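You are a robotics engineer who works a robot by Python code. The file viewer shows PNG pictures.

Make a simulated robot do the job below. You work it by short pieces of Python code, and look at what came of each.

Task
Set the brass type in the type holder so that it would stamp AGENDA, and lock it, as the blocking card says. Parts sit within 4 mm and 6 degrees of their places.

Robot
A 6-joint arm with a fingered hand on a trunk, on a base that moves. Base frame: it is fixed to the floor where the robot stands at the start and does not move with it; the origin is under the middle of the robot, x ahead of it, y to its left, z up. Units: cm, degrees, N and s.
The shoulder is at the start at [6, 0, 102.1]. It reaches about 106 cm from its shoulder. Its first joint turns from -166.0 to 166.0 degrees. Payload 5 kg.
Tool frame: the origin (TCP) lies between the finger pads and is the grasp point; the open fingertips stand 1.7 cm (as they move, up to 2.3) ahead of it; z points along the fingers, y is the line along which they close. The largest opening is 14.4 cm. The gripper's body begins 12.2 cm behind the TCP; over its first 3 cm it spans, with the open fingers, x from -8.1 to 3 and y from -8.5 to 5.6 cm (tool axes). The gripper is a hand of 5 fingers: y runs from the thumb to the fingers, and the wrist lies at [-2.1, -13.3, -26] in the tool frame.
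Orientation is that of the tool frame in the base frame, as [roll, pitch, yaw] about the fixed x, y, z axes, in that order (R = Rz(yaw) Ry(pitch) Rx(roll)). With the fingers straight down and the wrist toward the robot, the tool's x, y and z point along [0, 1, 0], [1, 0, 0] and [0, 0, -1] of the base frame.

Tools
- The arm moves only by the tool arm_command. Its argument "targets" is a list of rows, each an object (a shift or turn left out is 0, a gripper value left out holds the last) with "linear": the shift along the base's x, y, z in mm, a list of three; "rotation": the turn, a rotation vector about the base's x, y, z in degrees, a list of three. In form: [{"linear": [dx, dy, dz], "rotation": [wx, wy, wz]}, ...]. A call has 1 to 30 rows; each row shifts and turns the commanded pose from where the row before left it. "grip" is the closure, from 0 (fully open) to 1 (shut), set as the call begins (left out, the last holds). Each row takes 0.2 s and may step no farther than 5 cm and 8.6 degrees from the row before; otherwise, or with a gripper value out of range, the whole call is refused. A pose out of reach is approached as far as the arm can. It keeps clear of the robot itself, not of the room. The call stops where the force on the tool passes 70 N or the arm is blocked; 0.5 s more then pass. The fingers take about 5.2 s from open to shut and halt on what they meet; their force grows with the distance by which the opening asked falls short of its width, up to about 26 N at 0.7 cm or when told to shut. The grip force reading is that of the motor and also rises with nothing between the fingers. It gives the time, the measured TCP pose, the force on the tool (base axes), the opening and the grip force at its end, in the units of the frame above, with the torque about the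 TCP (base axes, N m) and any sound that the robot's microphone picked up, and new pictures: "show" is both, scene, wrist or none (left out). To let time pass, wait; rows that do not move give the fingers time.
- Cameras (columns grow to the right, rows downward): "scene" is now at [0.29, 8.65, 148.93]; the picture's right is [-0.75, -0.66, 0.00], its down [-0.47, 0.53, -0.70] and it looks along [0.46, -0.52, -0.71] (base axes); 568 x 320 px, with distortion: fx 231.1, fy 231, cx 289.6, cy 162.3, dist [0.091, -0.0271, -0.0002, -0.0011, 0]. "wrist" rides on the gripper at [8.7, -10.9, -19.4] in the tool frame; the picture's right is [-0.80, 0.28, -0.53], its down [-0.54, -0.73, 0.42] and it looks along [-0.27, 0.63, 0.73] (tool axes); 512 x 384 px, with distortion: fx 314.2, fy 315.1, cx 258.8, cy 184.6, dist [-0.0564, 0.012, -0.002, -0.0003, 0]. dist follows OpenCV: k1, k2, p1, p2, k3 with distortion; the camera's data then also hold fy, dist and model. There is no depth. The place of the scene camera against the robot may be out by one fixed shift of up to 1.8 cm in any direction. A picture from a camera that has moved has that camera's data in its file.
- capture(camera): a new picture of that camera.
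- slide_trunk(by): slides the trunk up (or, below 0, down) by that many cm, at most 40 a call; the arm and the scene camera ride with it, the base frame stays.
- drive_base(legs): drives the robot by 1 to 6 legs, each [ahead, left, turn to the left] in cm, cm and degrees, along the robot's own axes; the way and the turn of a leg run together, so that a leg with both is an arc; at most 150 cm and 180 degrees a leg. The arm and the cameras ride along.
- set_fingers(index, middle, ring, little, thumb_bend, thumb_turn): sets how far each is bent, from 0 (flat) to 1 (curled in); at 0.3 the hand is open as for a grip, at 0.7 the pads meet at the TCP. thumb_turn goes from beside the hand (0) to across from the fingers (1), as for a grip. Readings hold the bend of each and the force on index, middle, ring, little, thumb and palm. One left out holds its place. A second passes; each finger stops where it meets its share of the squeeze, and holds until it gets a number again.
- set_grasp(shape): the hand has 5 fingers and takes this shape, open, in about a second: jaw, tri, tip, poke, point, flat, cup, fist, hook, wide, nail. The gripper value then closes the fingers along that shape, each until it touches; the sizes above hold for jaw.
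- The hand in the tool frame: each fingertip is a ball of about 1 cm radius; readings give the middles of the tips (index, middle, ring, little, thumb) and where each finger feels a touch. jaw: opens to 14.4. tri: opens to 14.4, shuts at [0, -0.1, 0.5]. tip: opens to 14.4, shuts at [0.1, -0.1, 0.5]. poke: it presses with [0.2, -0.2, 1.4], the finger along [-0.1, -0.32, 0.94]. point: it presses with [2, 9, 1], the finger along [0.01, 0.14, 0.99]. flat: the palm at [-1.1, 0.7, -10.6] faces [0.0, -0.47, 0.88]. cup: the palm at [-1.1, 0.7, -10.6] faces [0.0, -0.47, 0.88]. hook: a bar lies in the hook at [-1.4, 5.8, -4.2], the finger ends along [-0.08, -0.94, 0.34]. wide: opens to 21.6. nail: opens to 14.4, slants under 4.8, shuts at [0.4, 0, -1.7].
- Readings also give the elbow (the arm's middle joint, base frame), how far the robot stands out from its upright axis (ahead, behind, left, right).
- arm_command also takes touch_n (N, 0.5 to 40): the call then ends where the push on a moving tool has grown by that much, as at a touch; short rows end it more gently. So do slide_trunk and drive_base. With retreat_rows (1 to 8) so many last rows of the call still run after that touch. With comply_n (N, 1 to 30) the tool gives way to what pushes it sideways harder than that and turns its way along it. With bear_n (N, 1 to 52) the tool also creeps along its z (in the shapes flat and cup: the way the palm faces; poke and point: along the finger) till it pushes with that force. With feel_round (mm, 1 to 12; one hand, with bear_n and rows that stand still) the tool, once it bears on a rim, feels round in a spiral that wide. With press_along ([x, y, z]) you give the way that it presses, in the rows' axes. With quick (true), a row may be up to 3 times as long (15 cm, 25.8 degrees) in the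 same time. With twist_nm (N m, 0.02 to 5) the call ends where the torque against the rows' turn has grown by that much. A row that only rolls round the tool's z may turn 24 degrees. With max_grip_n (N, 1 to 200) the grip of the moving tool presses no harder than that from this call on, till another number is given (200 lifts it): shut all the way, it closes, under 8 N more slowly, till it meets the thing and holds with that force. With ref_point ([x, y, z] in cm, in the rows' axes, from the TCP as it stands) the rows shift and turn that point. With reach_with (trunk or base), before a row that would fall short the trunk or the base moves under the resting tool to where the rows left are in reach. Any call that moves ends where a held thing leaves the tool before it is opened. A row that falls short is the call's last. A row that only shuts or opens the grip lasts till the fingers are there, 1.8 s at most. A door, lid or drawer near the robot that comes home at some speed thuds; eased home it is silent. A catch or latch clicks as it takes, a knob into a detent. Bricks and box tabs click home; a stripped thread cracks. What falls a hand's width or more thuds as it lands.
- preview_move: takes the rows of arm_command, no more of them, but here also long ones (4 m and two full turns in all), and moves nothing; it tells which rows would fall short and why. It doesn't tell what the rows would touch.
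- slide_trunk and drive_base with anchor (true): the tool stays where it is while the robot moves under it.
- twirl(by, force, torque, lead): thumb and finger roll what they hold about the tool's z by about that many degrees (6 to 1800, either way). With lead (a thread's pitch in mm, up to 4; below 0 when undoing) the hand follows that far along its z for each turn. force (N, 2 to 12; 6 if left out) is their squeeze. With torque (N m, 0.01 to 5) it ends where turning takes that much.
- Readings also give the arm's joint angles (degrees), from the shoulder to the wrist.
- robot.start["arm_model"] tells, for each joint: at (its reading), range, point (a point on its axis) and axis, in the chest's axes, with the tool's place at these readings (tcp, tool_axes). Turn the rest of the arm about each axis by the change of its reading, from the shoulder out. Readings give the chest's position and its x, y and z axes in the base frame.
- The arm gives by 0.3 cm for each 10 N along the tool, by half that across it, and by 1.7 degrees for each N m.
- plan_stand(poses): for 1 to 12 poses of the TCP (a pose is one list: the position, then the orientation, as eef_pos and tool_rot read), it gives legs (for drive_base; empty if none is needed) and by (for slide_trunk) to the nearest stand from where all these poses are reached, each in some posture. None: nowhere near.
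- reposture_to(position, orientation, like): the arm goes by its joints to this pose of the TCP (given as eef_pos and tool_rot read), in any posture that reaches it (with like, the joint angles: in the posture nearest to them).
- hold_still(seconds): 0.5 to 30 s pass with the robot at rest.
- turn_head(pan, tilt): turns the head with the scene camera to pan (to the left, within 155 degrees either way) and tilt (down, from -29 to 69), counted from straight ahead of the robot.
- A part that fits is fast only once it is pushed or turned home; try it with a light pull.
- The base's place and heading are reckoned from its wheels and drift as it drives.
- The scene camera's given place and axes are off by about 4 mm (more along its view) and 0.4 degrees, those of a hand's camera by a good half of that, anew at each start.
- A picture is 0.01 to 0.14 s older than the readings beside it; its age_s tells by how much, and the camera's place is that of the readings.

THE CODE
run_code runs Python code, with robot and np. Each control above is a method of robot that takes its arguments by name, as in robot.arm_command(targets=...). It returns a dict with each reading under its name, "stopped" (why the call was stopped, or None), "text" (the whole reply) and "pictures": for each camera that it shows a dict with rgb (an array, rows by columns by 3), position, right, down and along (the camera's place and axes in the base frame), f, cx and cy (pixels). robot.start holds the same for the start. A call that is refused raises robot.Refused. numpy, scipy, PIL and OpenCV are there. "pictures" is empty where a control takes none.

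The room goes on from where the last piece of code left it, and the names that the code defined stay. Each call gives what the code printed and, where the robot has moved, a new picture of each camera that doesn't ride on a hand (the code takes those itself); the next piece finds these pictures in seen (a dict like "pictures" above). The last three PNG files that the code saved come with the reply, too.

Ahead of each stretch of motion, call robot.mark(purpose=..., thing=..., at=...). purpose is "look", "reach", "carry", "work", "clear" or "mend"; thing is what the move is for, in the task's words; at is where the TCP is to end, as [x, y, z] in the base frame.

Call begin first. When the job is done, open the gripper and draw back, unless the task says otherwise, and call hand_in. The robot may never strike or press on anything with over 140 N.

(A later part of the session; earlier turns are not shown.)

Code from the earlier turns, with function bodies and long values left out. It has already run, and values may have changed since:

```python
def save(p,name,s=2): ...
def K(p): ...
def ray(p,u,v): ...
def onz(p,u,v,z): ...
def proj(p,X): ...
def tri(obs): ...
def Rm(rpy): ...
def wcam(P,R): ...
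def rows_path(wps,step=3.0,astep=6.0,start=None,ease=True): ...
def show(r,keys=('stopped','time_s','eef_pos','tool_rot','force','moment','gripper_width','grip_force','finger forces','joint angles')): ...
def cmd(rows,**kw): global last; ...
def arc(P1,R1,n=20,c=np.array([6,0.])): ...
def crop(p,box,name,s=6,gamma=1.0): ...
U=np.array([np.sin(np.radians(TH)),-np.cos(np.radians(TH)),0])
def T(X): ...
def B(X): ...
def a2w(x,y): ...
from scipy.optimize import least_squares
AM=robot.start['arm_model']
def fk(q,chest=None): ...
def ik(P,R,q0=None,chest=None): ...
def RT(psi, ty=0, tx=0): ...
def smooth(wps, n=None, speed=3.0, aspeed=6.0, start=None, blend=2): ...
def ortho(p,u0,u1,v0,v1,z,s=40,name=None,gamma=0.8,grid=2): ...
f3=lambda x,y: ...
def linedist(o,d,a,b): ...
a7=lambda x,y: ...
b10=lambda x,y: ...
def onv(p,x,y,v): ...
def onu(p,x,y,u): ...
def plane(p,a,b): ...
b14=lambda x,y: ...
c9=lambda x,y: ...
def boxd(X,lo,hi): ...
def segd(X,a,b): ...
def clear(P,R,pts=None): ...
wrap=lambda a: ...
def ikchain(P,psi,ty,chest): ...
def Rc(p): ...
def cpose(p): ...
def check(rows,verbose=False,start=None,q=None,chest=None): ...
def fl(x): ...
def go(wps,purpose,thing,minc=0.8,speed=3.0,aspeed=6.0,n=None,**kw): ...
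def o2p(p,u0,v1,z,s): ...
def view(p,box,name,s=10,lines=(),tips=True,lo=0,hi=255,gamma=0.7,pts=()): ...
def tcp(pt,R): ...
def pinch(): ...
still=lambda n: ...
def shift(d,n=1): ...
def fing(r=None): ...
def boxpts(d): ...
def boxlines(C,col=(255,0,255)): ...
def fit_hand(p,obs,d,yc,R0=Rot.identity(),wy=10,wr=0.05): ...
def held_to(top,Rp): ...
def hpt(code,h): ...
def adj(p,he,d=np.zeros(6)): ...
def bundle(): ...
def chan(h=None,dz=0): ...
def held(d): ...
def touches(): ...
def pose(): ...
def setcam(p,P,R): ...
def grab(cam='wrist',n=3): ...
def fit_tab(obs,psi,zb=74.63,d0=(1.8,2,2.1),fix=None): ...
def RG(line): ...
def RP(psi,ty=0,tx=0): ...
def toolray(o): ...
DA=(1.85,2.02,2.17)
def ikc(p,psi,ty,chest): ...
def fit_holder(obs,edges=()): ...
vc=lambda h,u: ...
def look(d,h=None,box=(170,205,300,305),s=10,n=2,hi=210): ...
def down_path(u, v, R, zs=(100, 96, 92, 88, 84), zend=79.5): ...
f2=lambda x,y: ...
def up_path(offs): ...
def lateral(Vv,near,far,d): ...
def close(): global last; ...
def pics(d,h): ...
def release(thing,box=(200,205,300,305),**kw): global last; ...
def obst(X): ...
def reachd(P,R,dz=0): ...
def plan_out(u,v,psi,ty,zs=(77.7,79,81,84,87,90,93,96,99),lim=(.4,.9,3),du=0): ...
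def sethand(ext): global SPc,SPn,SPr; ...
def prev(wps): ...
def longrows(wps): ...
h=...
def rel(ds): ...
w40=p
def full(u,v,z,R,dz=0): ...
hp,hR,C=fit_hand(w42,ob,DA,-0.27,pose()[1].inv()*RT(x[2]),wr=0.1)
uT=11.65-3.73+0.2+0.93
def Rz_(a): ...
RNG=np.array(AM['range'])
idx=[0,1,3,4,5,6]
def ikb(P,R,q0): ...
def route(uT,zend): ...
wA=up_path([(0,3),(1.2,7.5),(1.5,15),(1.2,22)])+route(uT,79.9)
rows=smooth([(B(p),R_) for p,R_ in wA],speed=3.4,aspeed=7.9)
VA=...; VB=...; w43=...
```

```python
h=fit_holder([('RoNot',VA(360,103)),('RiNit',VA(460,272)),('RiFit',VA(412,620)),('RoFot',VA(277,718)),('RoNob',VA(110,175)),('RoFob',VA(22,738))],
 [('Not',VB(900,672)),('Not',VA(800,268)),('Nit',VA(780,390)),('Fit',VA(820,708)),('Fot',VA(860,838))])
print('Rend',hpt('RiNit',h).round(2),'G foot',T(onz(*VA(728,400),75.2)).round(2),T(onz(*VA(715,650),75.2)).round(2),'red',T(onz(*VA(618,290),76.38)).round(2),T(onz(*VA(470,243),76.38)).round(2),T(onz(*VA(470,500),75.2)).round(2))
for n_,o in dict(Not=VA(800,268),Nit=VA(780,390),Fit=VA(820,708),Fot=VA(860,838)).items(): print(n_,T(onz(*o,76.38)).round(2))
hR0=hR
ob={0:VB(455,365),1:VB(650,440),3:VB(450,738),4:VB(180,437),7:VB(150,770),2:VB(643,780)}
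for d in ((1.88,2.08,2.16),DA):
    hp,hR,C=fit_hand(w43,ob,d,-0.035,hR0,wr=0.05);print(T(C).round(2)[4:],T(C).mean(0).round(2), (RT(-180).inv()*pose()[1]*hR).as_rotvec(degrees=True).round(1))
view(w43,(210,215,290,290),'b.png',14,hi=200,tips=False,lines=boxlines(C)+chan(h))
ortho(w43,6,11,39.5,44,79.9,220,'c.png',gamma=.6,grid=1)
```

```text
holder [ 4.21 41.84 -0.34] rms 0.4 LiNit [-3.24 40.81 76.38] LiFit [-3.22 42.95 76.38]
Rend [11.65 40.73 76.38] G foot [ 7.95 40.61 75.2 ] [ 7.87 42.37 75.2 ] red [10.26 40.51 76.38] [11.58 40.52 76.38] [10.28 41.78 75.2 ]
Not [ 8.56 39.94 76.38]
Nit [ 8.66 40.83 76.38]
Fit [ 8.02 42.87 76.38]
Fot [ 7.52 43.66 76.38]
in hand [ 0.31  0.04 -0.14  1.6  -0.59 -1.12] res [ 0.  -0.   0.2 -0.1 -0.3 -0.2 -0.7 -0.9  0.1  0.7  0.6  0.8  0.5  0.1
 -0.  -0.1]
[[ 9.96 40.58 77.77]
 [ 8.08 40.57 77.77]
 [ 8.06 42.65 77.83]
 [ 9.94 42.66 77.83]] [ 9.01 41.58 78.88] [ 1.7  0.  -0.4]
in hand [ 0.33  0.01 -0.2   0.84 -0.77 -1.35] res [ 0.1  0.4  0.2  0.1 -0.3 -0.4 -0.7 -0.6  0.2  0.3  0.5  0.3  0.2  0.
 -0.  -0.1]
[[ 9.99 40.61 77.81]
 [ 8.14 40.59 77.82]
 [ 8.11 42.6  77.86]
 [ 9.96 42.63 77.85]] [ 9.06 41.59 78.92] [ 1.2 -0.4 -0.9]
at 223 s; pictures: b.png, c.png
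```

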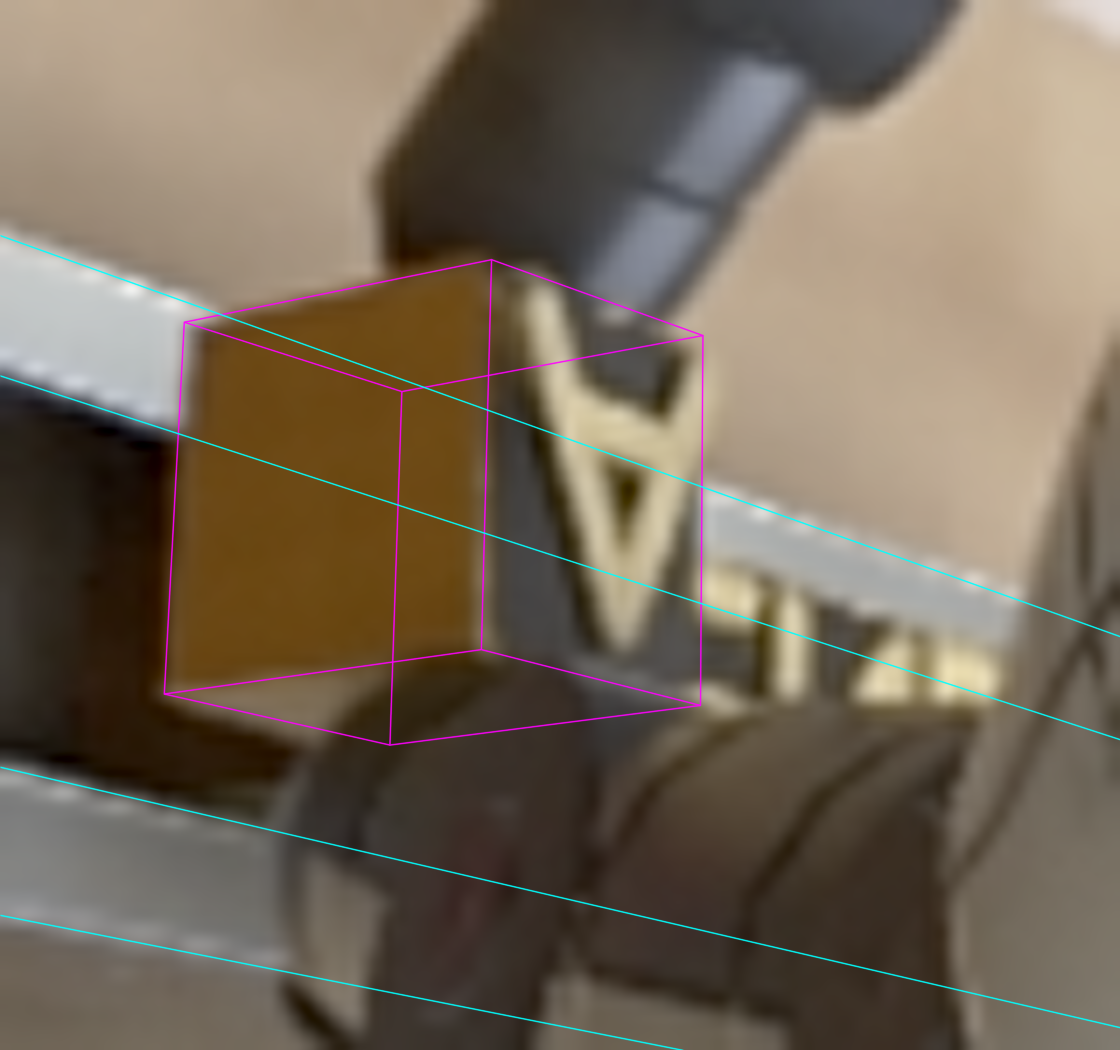

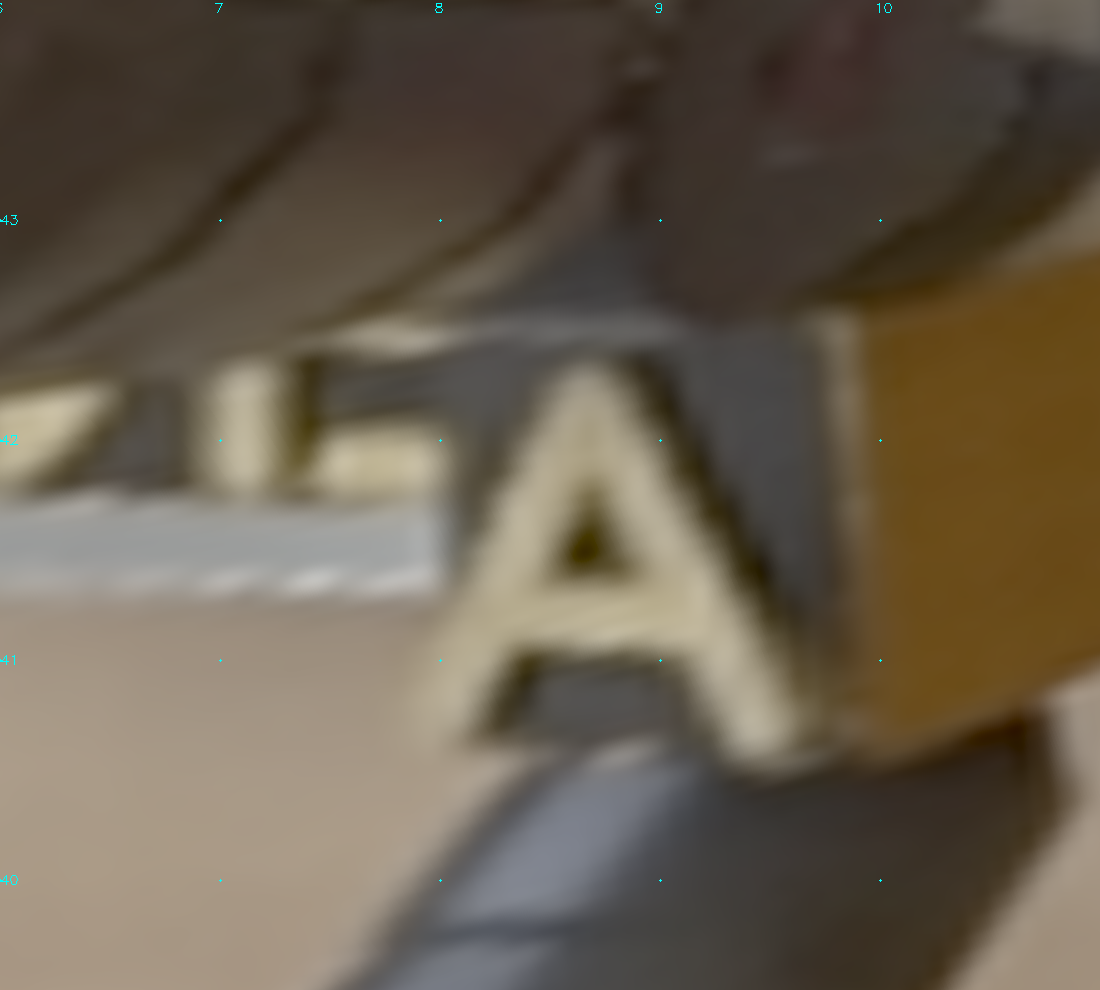

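```python
u=9.18
r=go([held_to((u,41.82,79.6),RT(-180.2)),held_to((u,41.82,78.72),RT(-180.2))],'carry','letter A',speed=.3,aspeed=1,touch_n=3)
fing()
p=grab(n=6);w44=p
print(T(held(DA)).round(2)[4:])
VB=view(p,(190,215,280,290),'b.png',14,hi=200,tips=False)
view(p,(190,215,280,290),'a.png',14,hi=200,tips=False,lines=boxlines(held(DA))+chan(h))
```

```text
rows 7 worst (5.0, 'card', 'tip', 6) end (5.0, 'card', 'tip') [ 67  39   0  93 -28 113 122]
{'stopped': None, 'time_s': 225.1, 'eef_pos': [30.06, -30.37, 78.62], 'tool_rot': [176.2, 21.2, -147.4], 'force': [-0.1, -0.4, -1.3], 'moment': [0.0, -0.04, 0.0], 'gripper_width': 2.28, 'grip_force': 6.3, 'finger forces': [6.5, 0.0, 0.0, 0.0, 6.5, 0.0], 'joint angles': [67.1, 38.7, 0.0, 93.2, -27.9, 112.9, 121.8]}
t 225.1 w 2.28 gf 6.3 [0.67, 0.97, 0.97, 0.97, 0.65, 1.0] [6.5, 0.0, 0.0, 0.0, 6.5, 0.0] [0.95, 1.72, 0.5] [-1.41, -1.42, -7.49] [-0.08, -1.96, 0.46] [[0.47, 0.89, 0.53], None, None, None, [0.19, -1.14, 0.31]]
[[10.09 40.78 76.43]
 [ 8.24 40.79 76.43]
 [ 8.25 42.81 76.43]
 [10.1  42.8  76.43]]
at 225 s; pictures: scene, b.png, a.png
```

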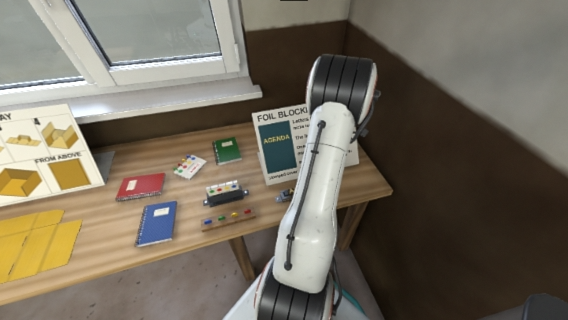

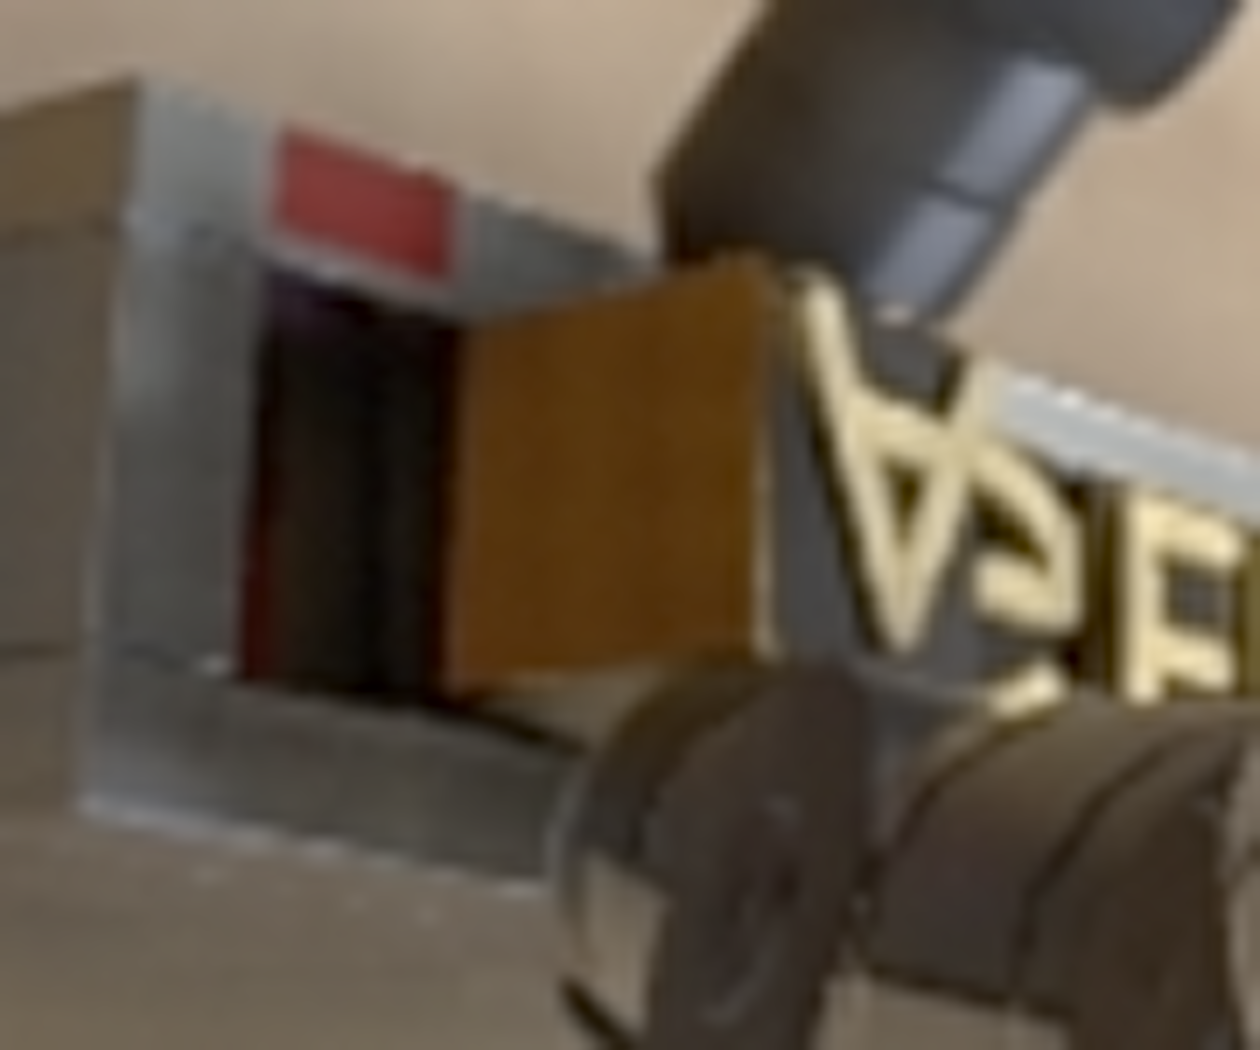

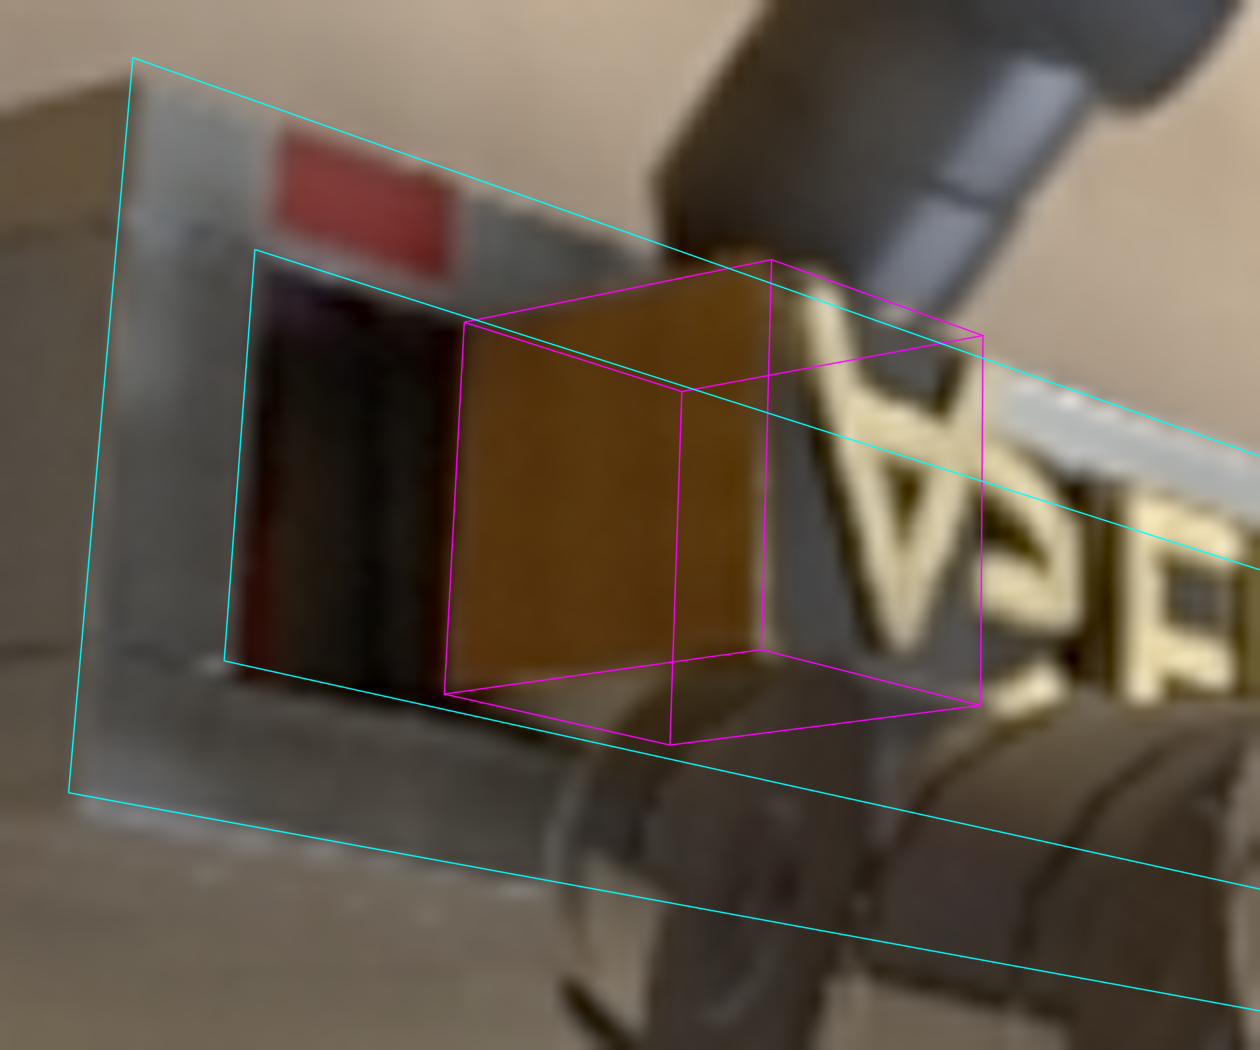

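```python
cmd(rel([(0,.03,-.05),(0,0,-.1),(0,0,-.15),(0,0,-.15),(0,0,-.12),(0,0,-.08)]),touch_n=3)
fing();print(pinch())
p=grab(n=6);w45=p
print(T(held(DA)).round(2)[4:])
VB=view(p,(190,215,280,290),'a.png',14,hi=200,tips=False,lines=boxlines(held(DA)))
```

```text
{'stopped': "stopped in row 4: the force on the tool changed by as much as was asked; the commanded pose now lies on the row's line, as far along as the tool got", 'time_s': 226.4, 'eef_pos': [29.95, -30.41, 78.46], 'tool_rot': [176.2, 21.2, -147.4], 'force': [-1.1, 0.6, 1.1], 'moment': [0.01, 0.03, 0.03], 'gripper_width': 2.35, 'grip_force': 5.8, 'finger forces': [6.6, 0.1, 0.0, 0.1, 5.0, 0.0], 'joint angles': [67.1, 38.8, 0.0, 93.2, -27.8, 112.7, 122.0]}
t 226.4 w 2.35 gf 5.8 [0.68, 0.97, 0.97, 0.97, 0.68, 1.0] [6.6, 0.1, 0.0, 0.1, 5.0, 0.0] [0.83, 1.61, 0.38] [-1.41, -1.42, -7.49] [0.11, -2.1, 0.51] [[0.93, 1.21, 0.99], None, None, None, [0.41, -1.29, 0.44]]
[ 9.1  41.66 77.81]
[[10.12 40.59 76.35]
 [ 8.27 40.6  76.35]
 [ 8.28 42.62 76.35]
 [10.13 42.61 76.35]]
at 226 s; pictures: scene, a.png
```

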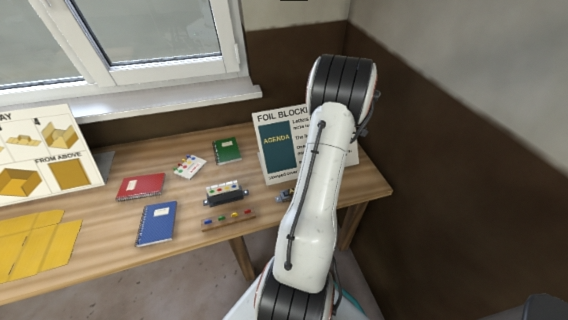

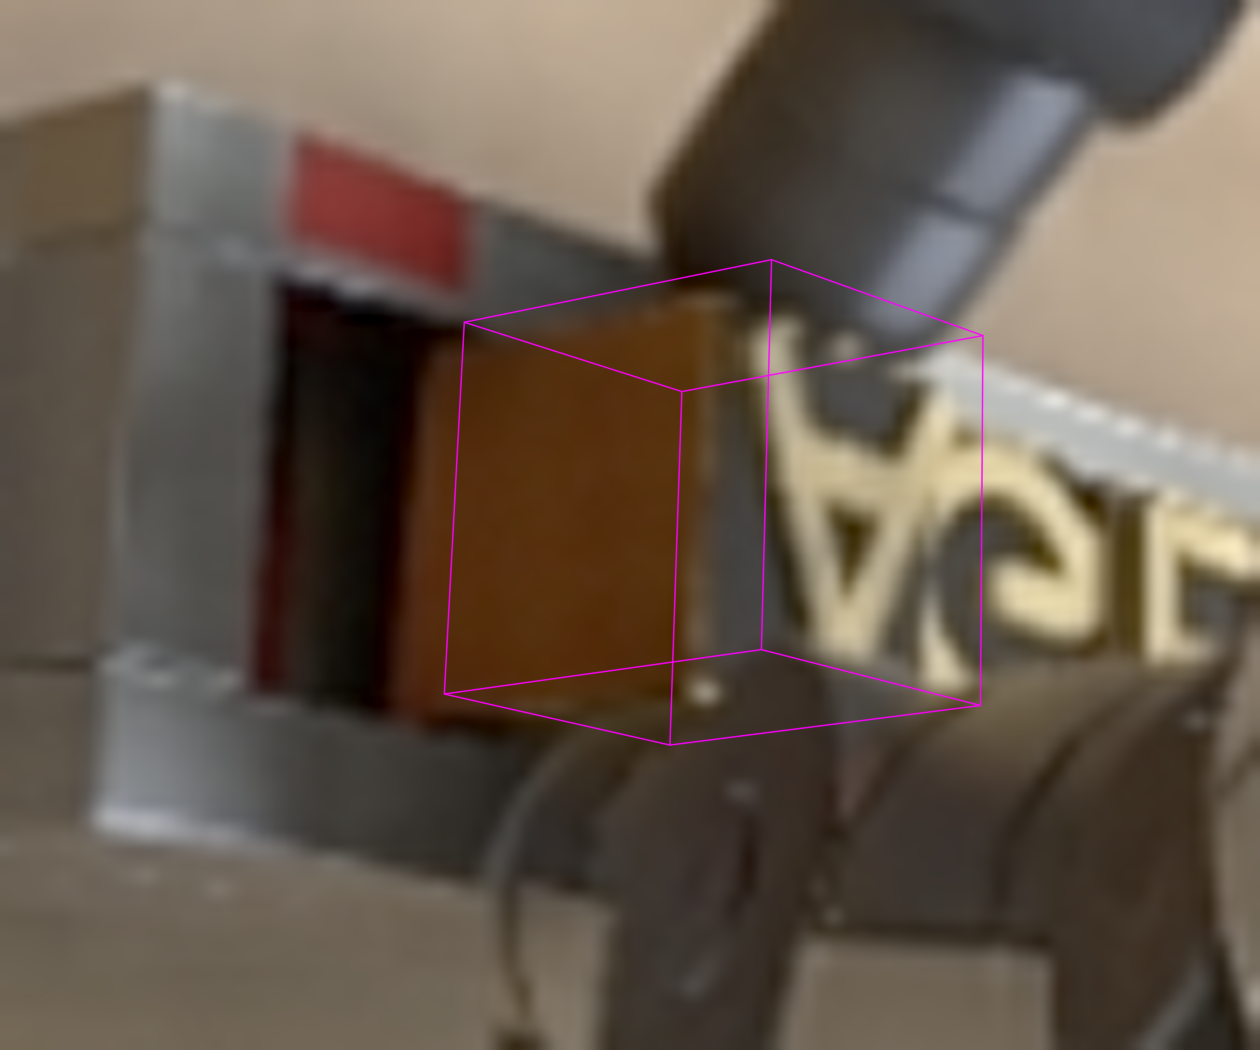

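```python
VD=view(w45,(205,225,270,278),'a.png',19,hi=110,tips=False,gamma=.7)
hpA,hRA=hp,hR
ob={0:VB(715,297),1:VB(935,378),3:VB(700,692),4:VB(425,350),7:VB(388,725)}
a,b,C=fit_hand(w45,ob,DA,-0.25,hRA,wr=0.05);print(T(C).round(2),(RT(-180).inv()*pose()[1]*b).as_rotvec(degrees=True).round(1))
h2=fit_holder([('RoNot',VB(155,80)),('RiNit',VB(278,277)),('RiFit',VB(247,692)),('RoFot',VB(90,828))],[('Not',VB(1150,432)),('Fot',VB(480,888))])
print(hpt('RiNit',h2),hpt('RiFit',h2));touches()
view(w45,(205,225,270,278),'b.png',19,hi=110,tips=False,gamma=.7,lines=boxlines(C)+chan(h2))
P,R=pose();print([T(P+R.apply(t)).round(2) for t in w45['tips'][[0,4]]])
```

```text
in hand [ 0.45 -0.23  0.03 -1.26 -0.5   1.21] res [ 0.3  0.2  0.2 -0.1 -0.2 -0.1 -0.4  0.2  0.1 -0.1  0.  -0.1 -0.   0.1]
[[10.21 40.78 78.25]
 [ 8.36 40.81 78.29]
 [ 8.4  42.83 78.24]
 [10.25 42.8  78.2 ]
 [10.17 40.73 76.08]
 [ 8.32 40.76 76.12]
 [ 8.36 42.78 76.07]
 [10.2  42.75 76.04]] [-1.3 -1.1  1. ]
holder [ 4.15 41.76 -0.11] rms 0.19 LiNit [-3.3  40.7  76.38] LiFit [-3.29 42.84 76.38]
[11.59125911 40.67140319 76.38      ] [11.59551133 42.81139896 76.38      ]
touch at [[8.82, 40.37, 77.27], None, None, None, [9.53, 42.83, 77.82]]
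[array([ 8.8 , 39.99, 77.9 ]), array([ 9.57, 43.69, 77.81])]
at 226 s; pictures: a.png, b.png
```

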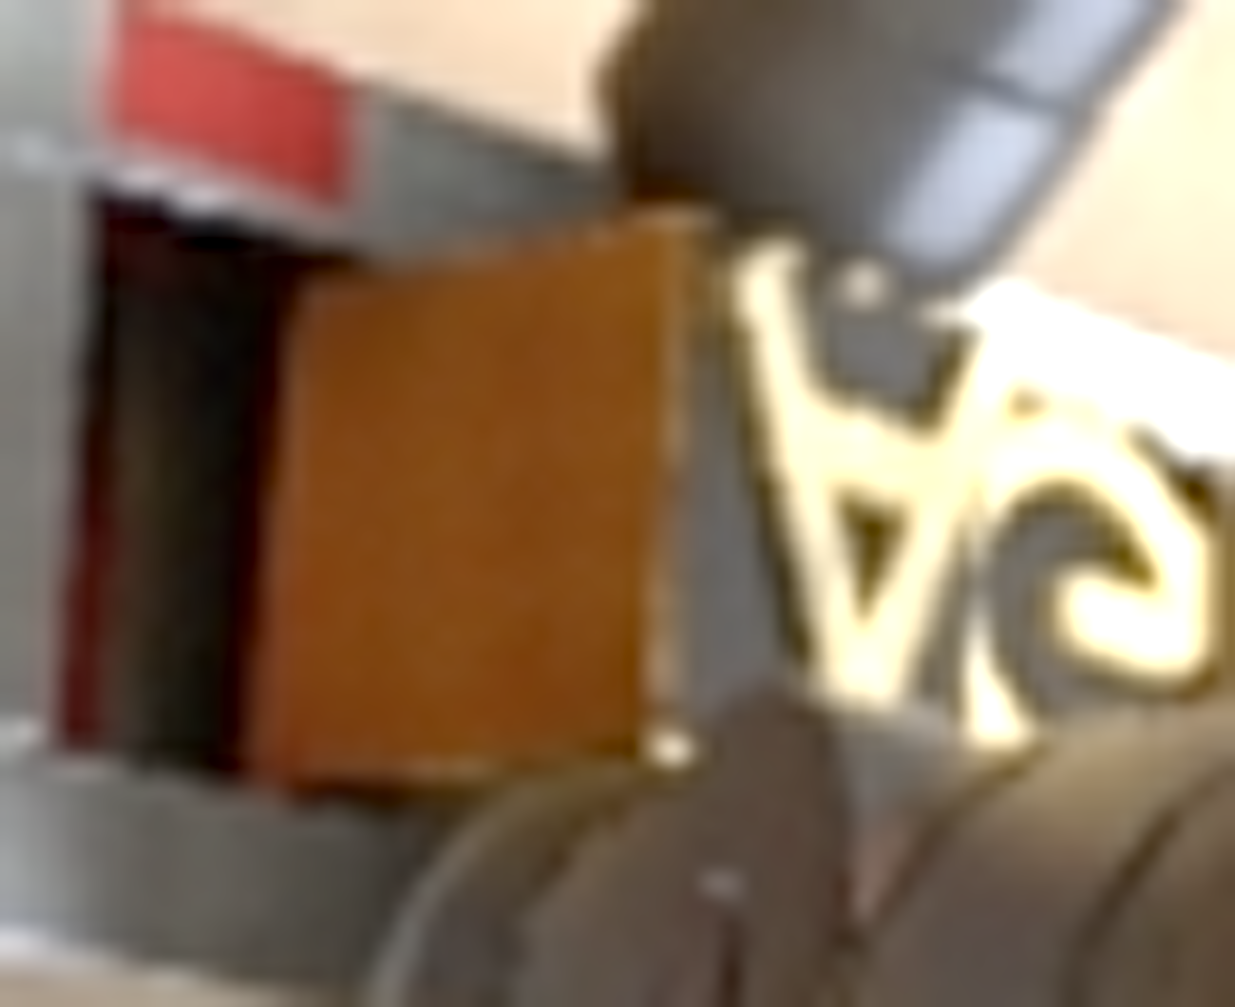

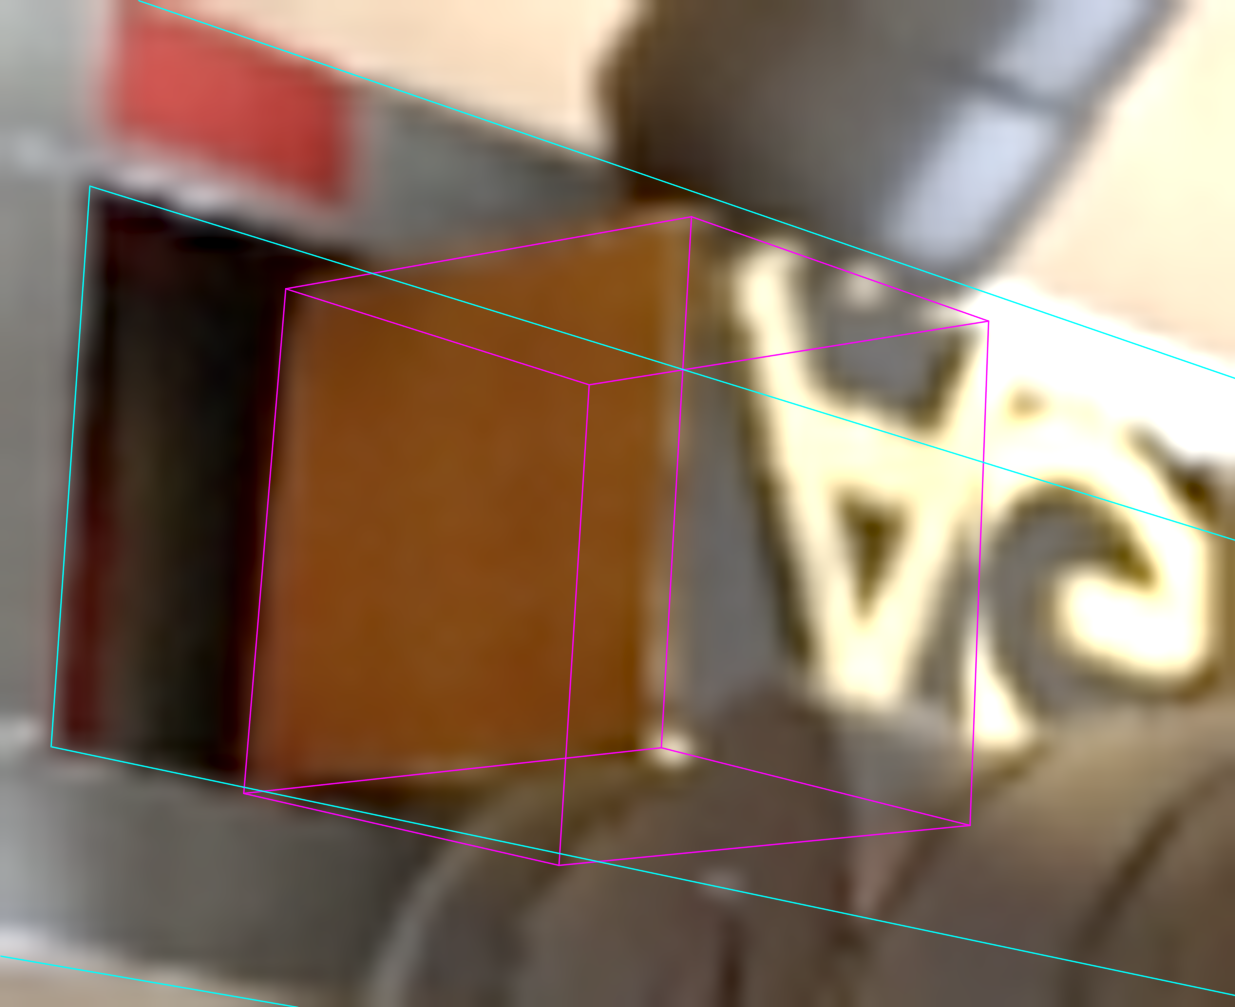

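```python
robot.mark(purpose='clear',thing='letter A',at=fl(pose()[0]))
last=robot.set_fingers(index=0.59,thumb_bend=0.63);fing();touches()
p=grab(n=6);w46=p
VB=view(p,(190,215,280,290),'a.png',14,hi=170,tips=False)
ortho(p,3,13,39,44.5,77.37,125,'b.png',gamma=.55,grid=1)
P,R=pose();print([T(P+R.apply(t)).round(2) for t in p['tips'][[0,4]]],last['force'])
```

```text
t 227.4 w 4.05 gf 0.0 [0.6, 0.97, 0.97, 0.97, 0.62, 1.0] [0.0, 0.1, 0.1, 0.0, 0.0, 0.0] [0.77, 2.89, 0.48] [-1.41, -1.42, -7.49] [0.05, -2.59, 0.36] None
touch at []
[array([ 8.14, 38.93, 77.86]), array([ 9.68, 44.24, 77.89])] [-0.6, 0.7, 0.3]
at 227 s; pictures: scene, a.png, b.png
```

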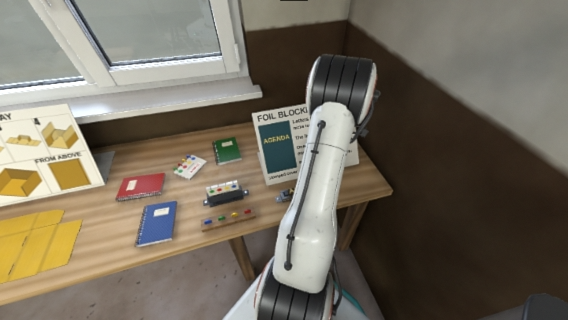

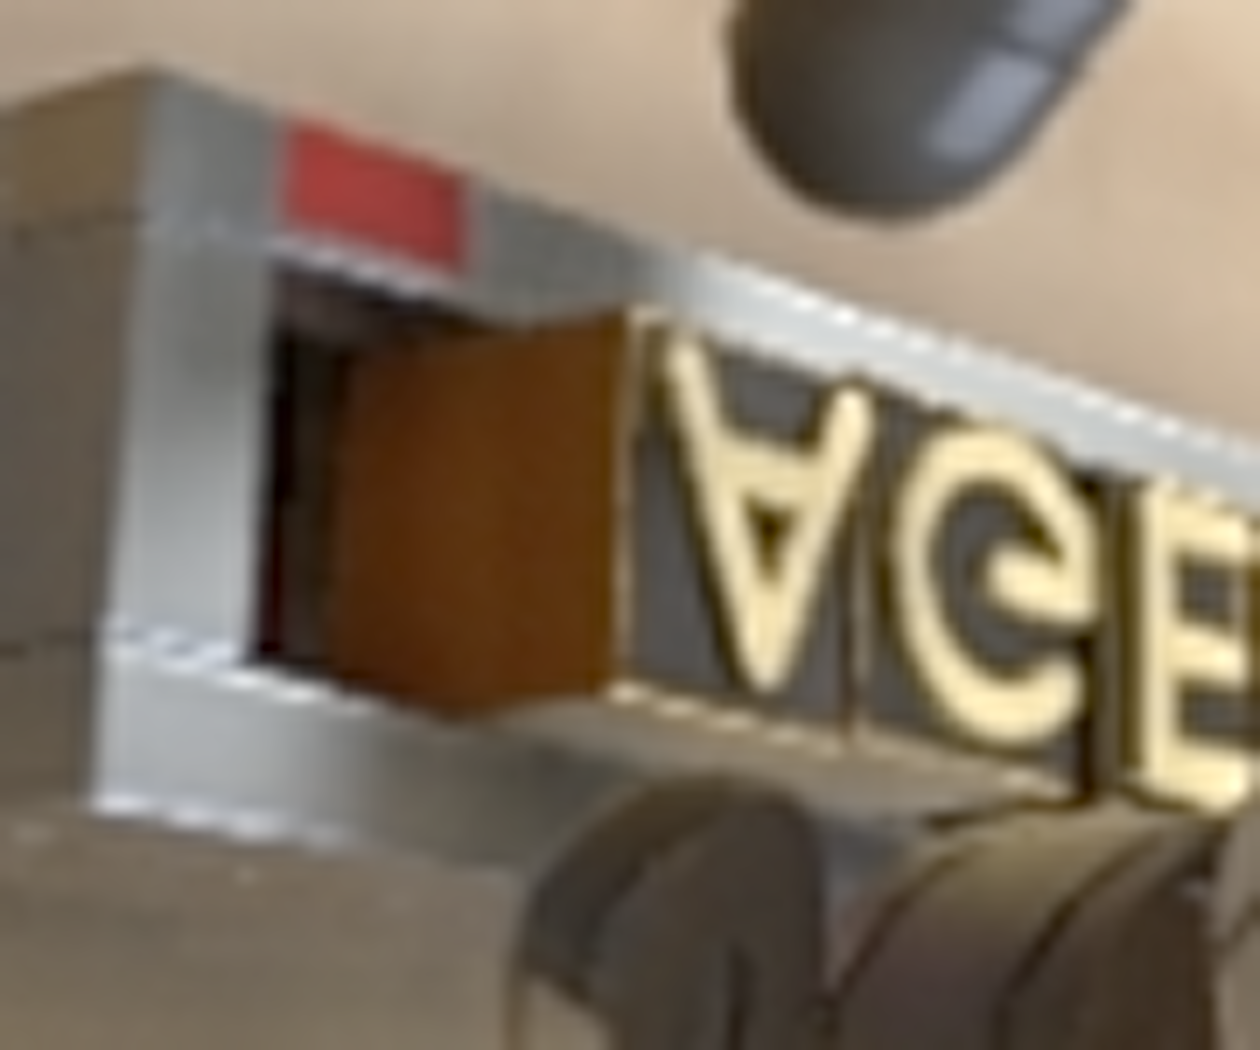

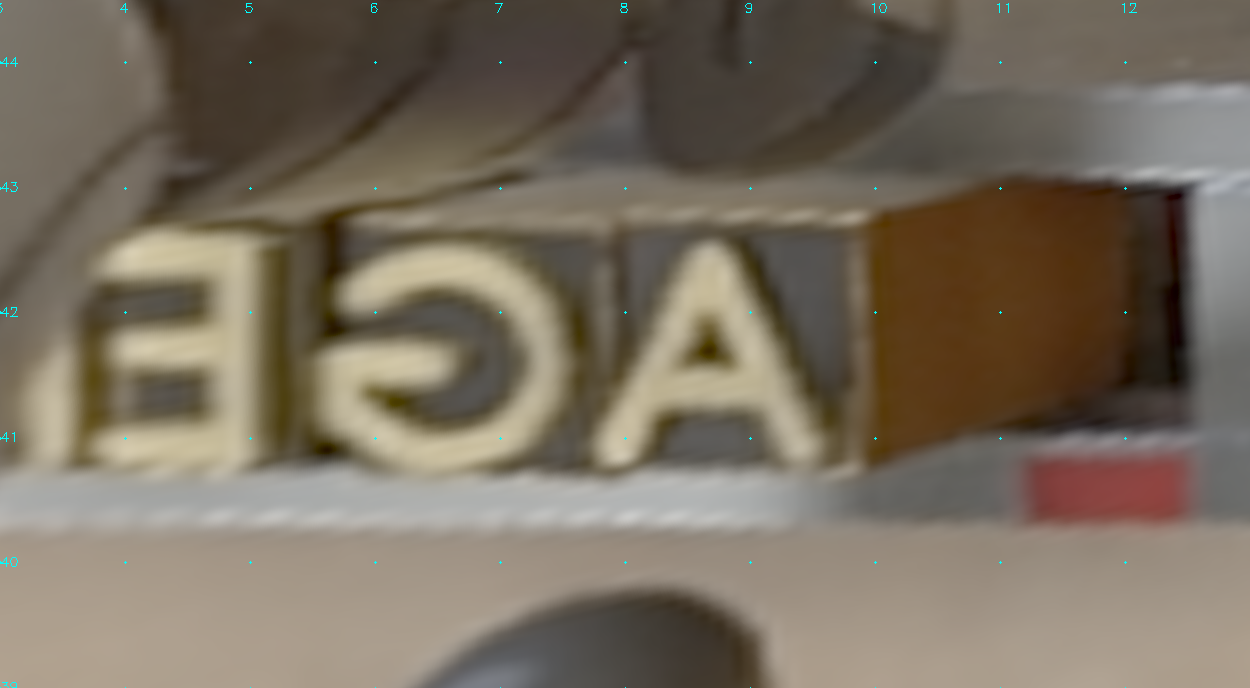

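```python
P,R=pose();ti=np.array(last['fingertips'][0])
def idx_to(pt,R=R): return (np.array(pt,float)-T(R.apply(ti)),R)
go([idx_to((10.6,39.2,78.35)),idx_to((11.35,40.4,78.35)),idx_to((11.35,41.85,78.2))],'reach','line of type',speed=.9,touch_n=5)
print(T(pose()[0]+pose()[1].apply(ti)).round(2))
if last['stopped'] is None:
    go([idx_to((11.1,41.85,77.75)),idx_to((9.75,41.85,77.7))],'work','line of type',speed=.2,touch_n=9)
fing();touches()
p=grab(n=6);w47=p
VB=view(p,(170,185,290,290),'a.png',10,hi=170,tips=True)
ortho(p,3,13,39,44.5,77.37,125,'b.png',gamma=.55,grid=1)
P,R=pose();print([T(P+R.apply(t)).round(2) for t in p['tips'][[0,4]]],last['force'])
```

```text
rows 8 worst (2.8, 'card', 'tip', 7) end (2.8, 'card', 'tip') [ 68  44   0  83 -32 120 118]
{'stopped': None, 'time_s': 230.0, 'eef_pos': [30.79, -34.63, 78.76], 'tool_rot': [176.2, 21.2, -147.3], 'force': [-0.7, -0.2, 0.2], 'moment': [-0.01, 0.01, 0.0], 'gripper_width': 3.99, 'grip_force': 0.0, 'finger forces': [0.0, 0.0, 0.0, 0.0, 0.0, 0.0], 'joint angles': [68.0, 44.4, 0.0, 82.9, -32.3, 119.9, 118.1]}
[11.3  41.87 78.19]
rows 12 worst (2.5, 'card', 'tip', 3) end (2.5, 'card', 'tip') [ 67  43   0  85 -30 117 120]
{'stopped': None, 'time_s': 232.9, 'eef_pos': [31.71, -33.37, 78.18], 'tool_rot': [176.2, 21.4, -147.4], 'force': [-0.1, -1.5, -0.2], 'moment': [-0.01, 0.01, 0.02], 'gripper_width': 3.94, 'grip_force': 0.6, 'finger forces': [0.9, 0.0, 0.0, 0.0, 0.1, 0.1], 'joint angles': [66.8, 43.5, 0.0, 85.2, -30.1, 117.5, 120.1]}
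t 232.9 w 3.94 gf 0.6 [0.59, 0.97, 0.97, 0.97, 0.63, 1.0] [0.9, 0.0, 0.0, 0.0, 0.1, 0.1] [1.11, 2.9, 0.54] [-1.41, -1.42, -7.49] [-0.06, -2.5, 0.45] [[0.49, 3.1, 1.71], None, None, None, None]
touch at [[9.02, 41.99, 76.63], None, None, None, None]
[array([10.04, 41.84, 77.48]), array([11.15, 47.25, 77.66])] [-0.1, -1.5, -0.2]
at 233 s; pictures: scene, a.png, b.png
```

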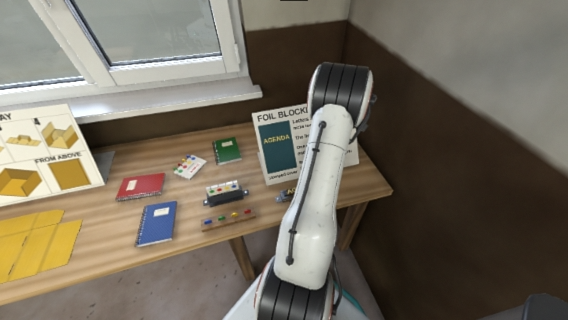

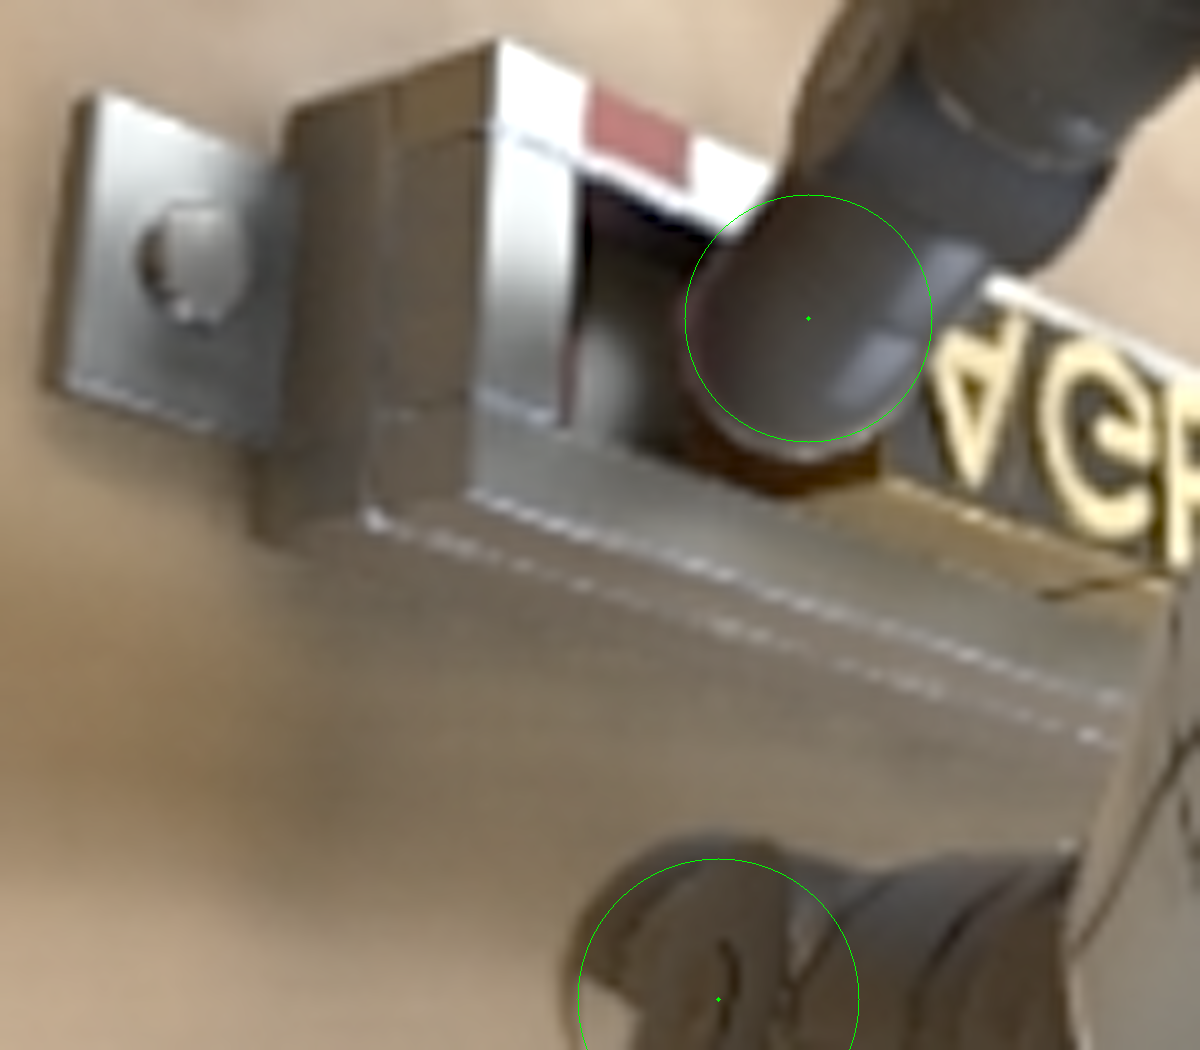

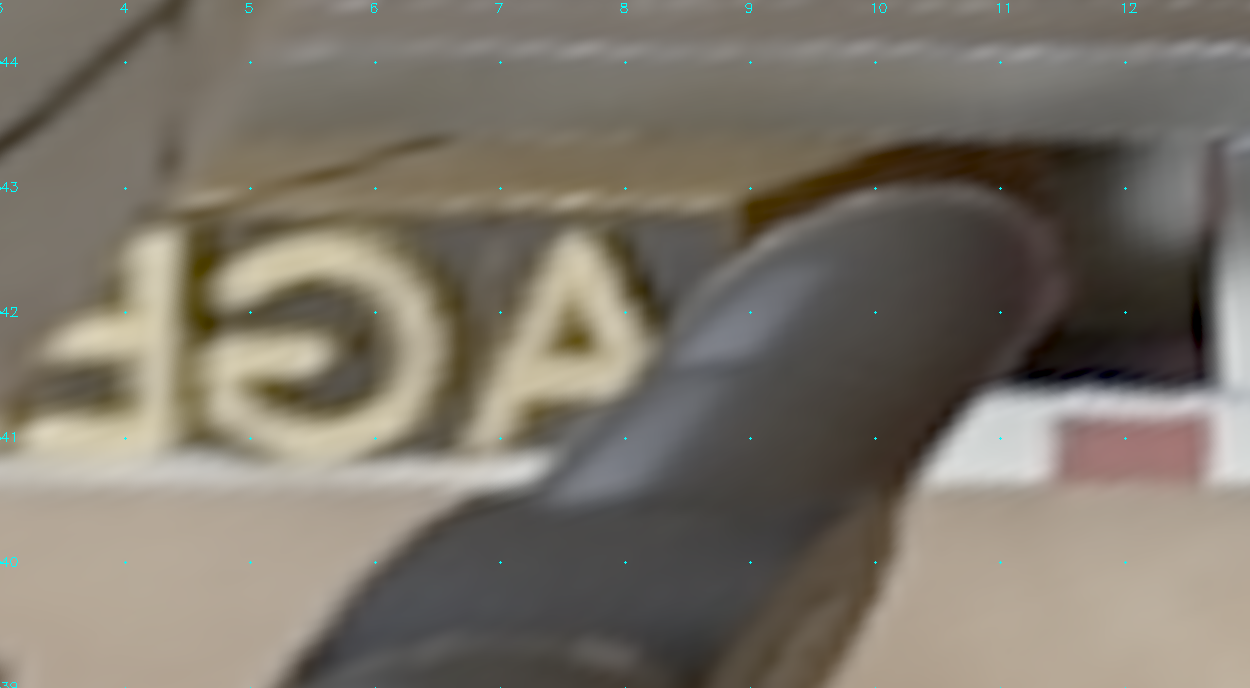

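```python
print('A rim',T(onz(*VB(793,503),76.38)).round(2),'top',T(onz(*VB(882,478),77.37)).round(2),'RiFit',T(onz(*VB(558,424),76.38)).round(2),'RiNit',T(onz(*VB(578,167),76.38)).round(2),'RoFot',T(onz(*VB(468,492),76.38)).round(2))
robot.mark(purpose='work',thing='line of type',at=fl(pose()[0]-.33*U))
cmd(rel([(-.11,0,0)]*3),touch_n=6)
fing();touches()
p=grab(n=6);w48=p
VB=view(p,(205,185,290,255),'a.png',14,hi=170,tips=False)
ortho(w40,-4.5,9,39.5,44,77.37,100,'b.png',gamma=.55,grid=1)
ortho(w40,-4.5,0,39.5,44,76.38,220,'c.png',gamma=.55,grid=1)
```

```text
A rim [ 8.8  42.91 76.38] top [ 8.88 42.87 77.37] RiFit [11.73 42.94 76.38] RiNit [11.65 40.8  76.38] RoFot [12.67 43.7  76.38]
{'stopped': "stopped in row 3: the force on the tool changed by as much as was asked; the commanded pose now lies on the row's line, as far along as the tool got", 'time_s': 234.0, 'eef_pos': [31.69, -33.52, 78.34], 'tool_rot': [176.4, 20.9, -146.9], 'force': [0.4, -0.1, -0.4], 'moment': [0.01, 0.0, 0.0], 'gripper_width': 3.85, 'grip_force': 0.0, 'finger forces': [0.3, 0.0, 0.1, 0.0, 0.0, 0.0], 'joint angles': [66.7, 43.5, 0.0, 85.1, -30.4, 117.4, 120.1]}
t 234.0 w 3.85 gf 0.0 [0.59, 0.97, 0.97, 0.97, 0.63, 1.0] [0.3, 0.0, 0.1, 0.0, 0.0, 0.0] [1.02, 2.8, 0.6] [-1.41, -1.42, -7.49] [-0.06, -2.5, 0.45] None
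touch at []
at 234 s; pictures: scene, a.png, b.png, c.png
```

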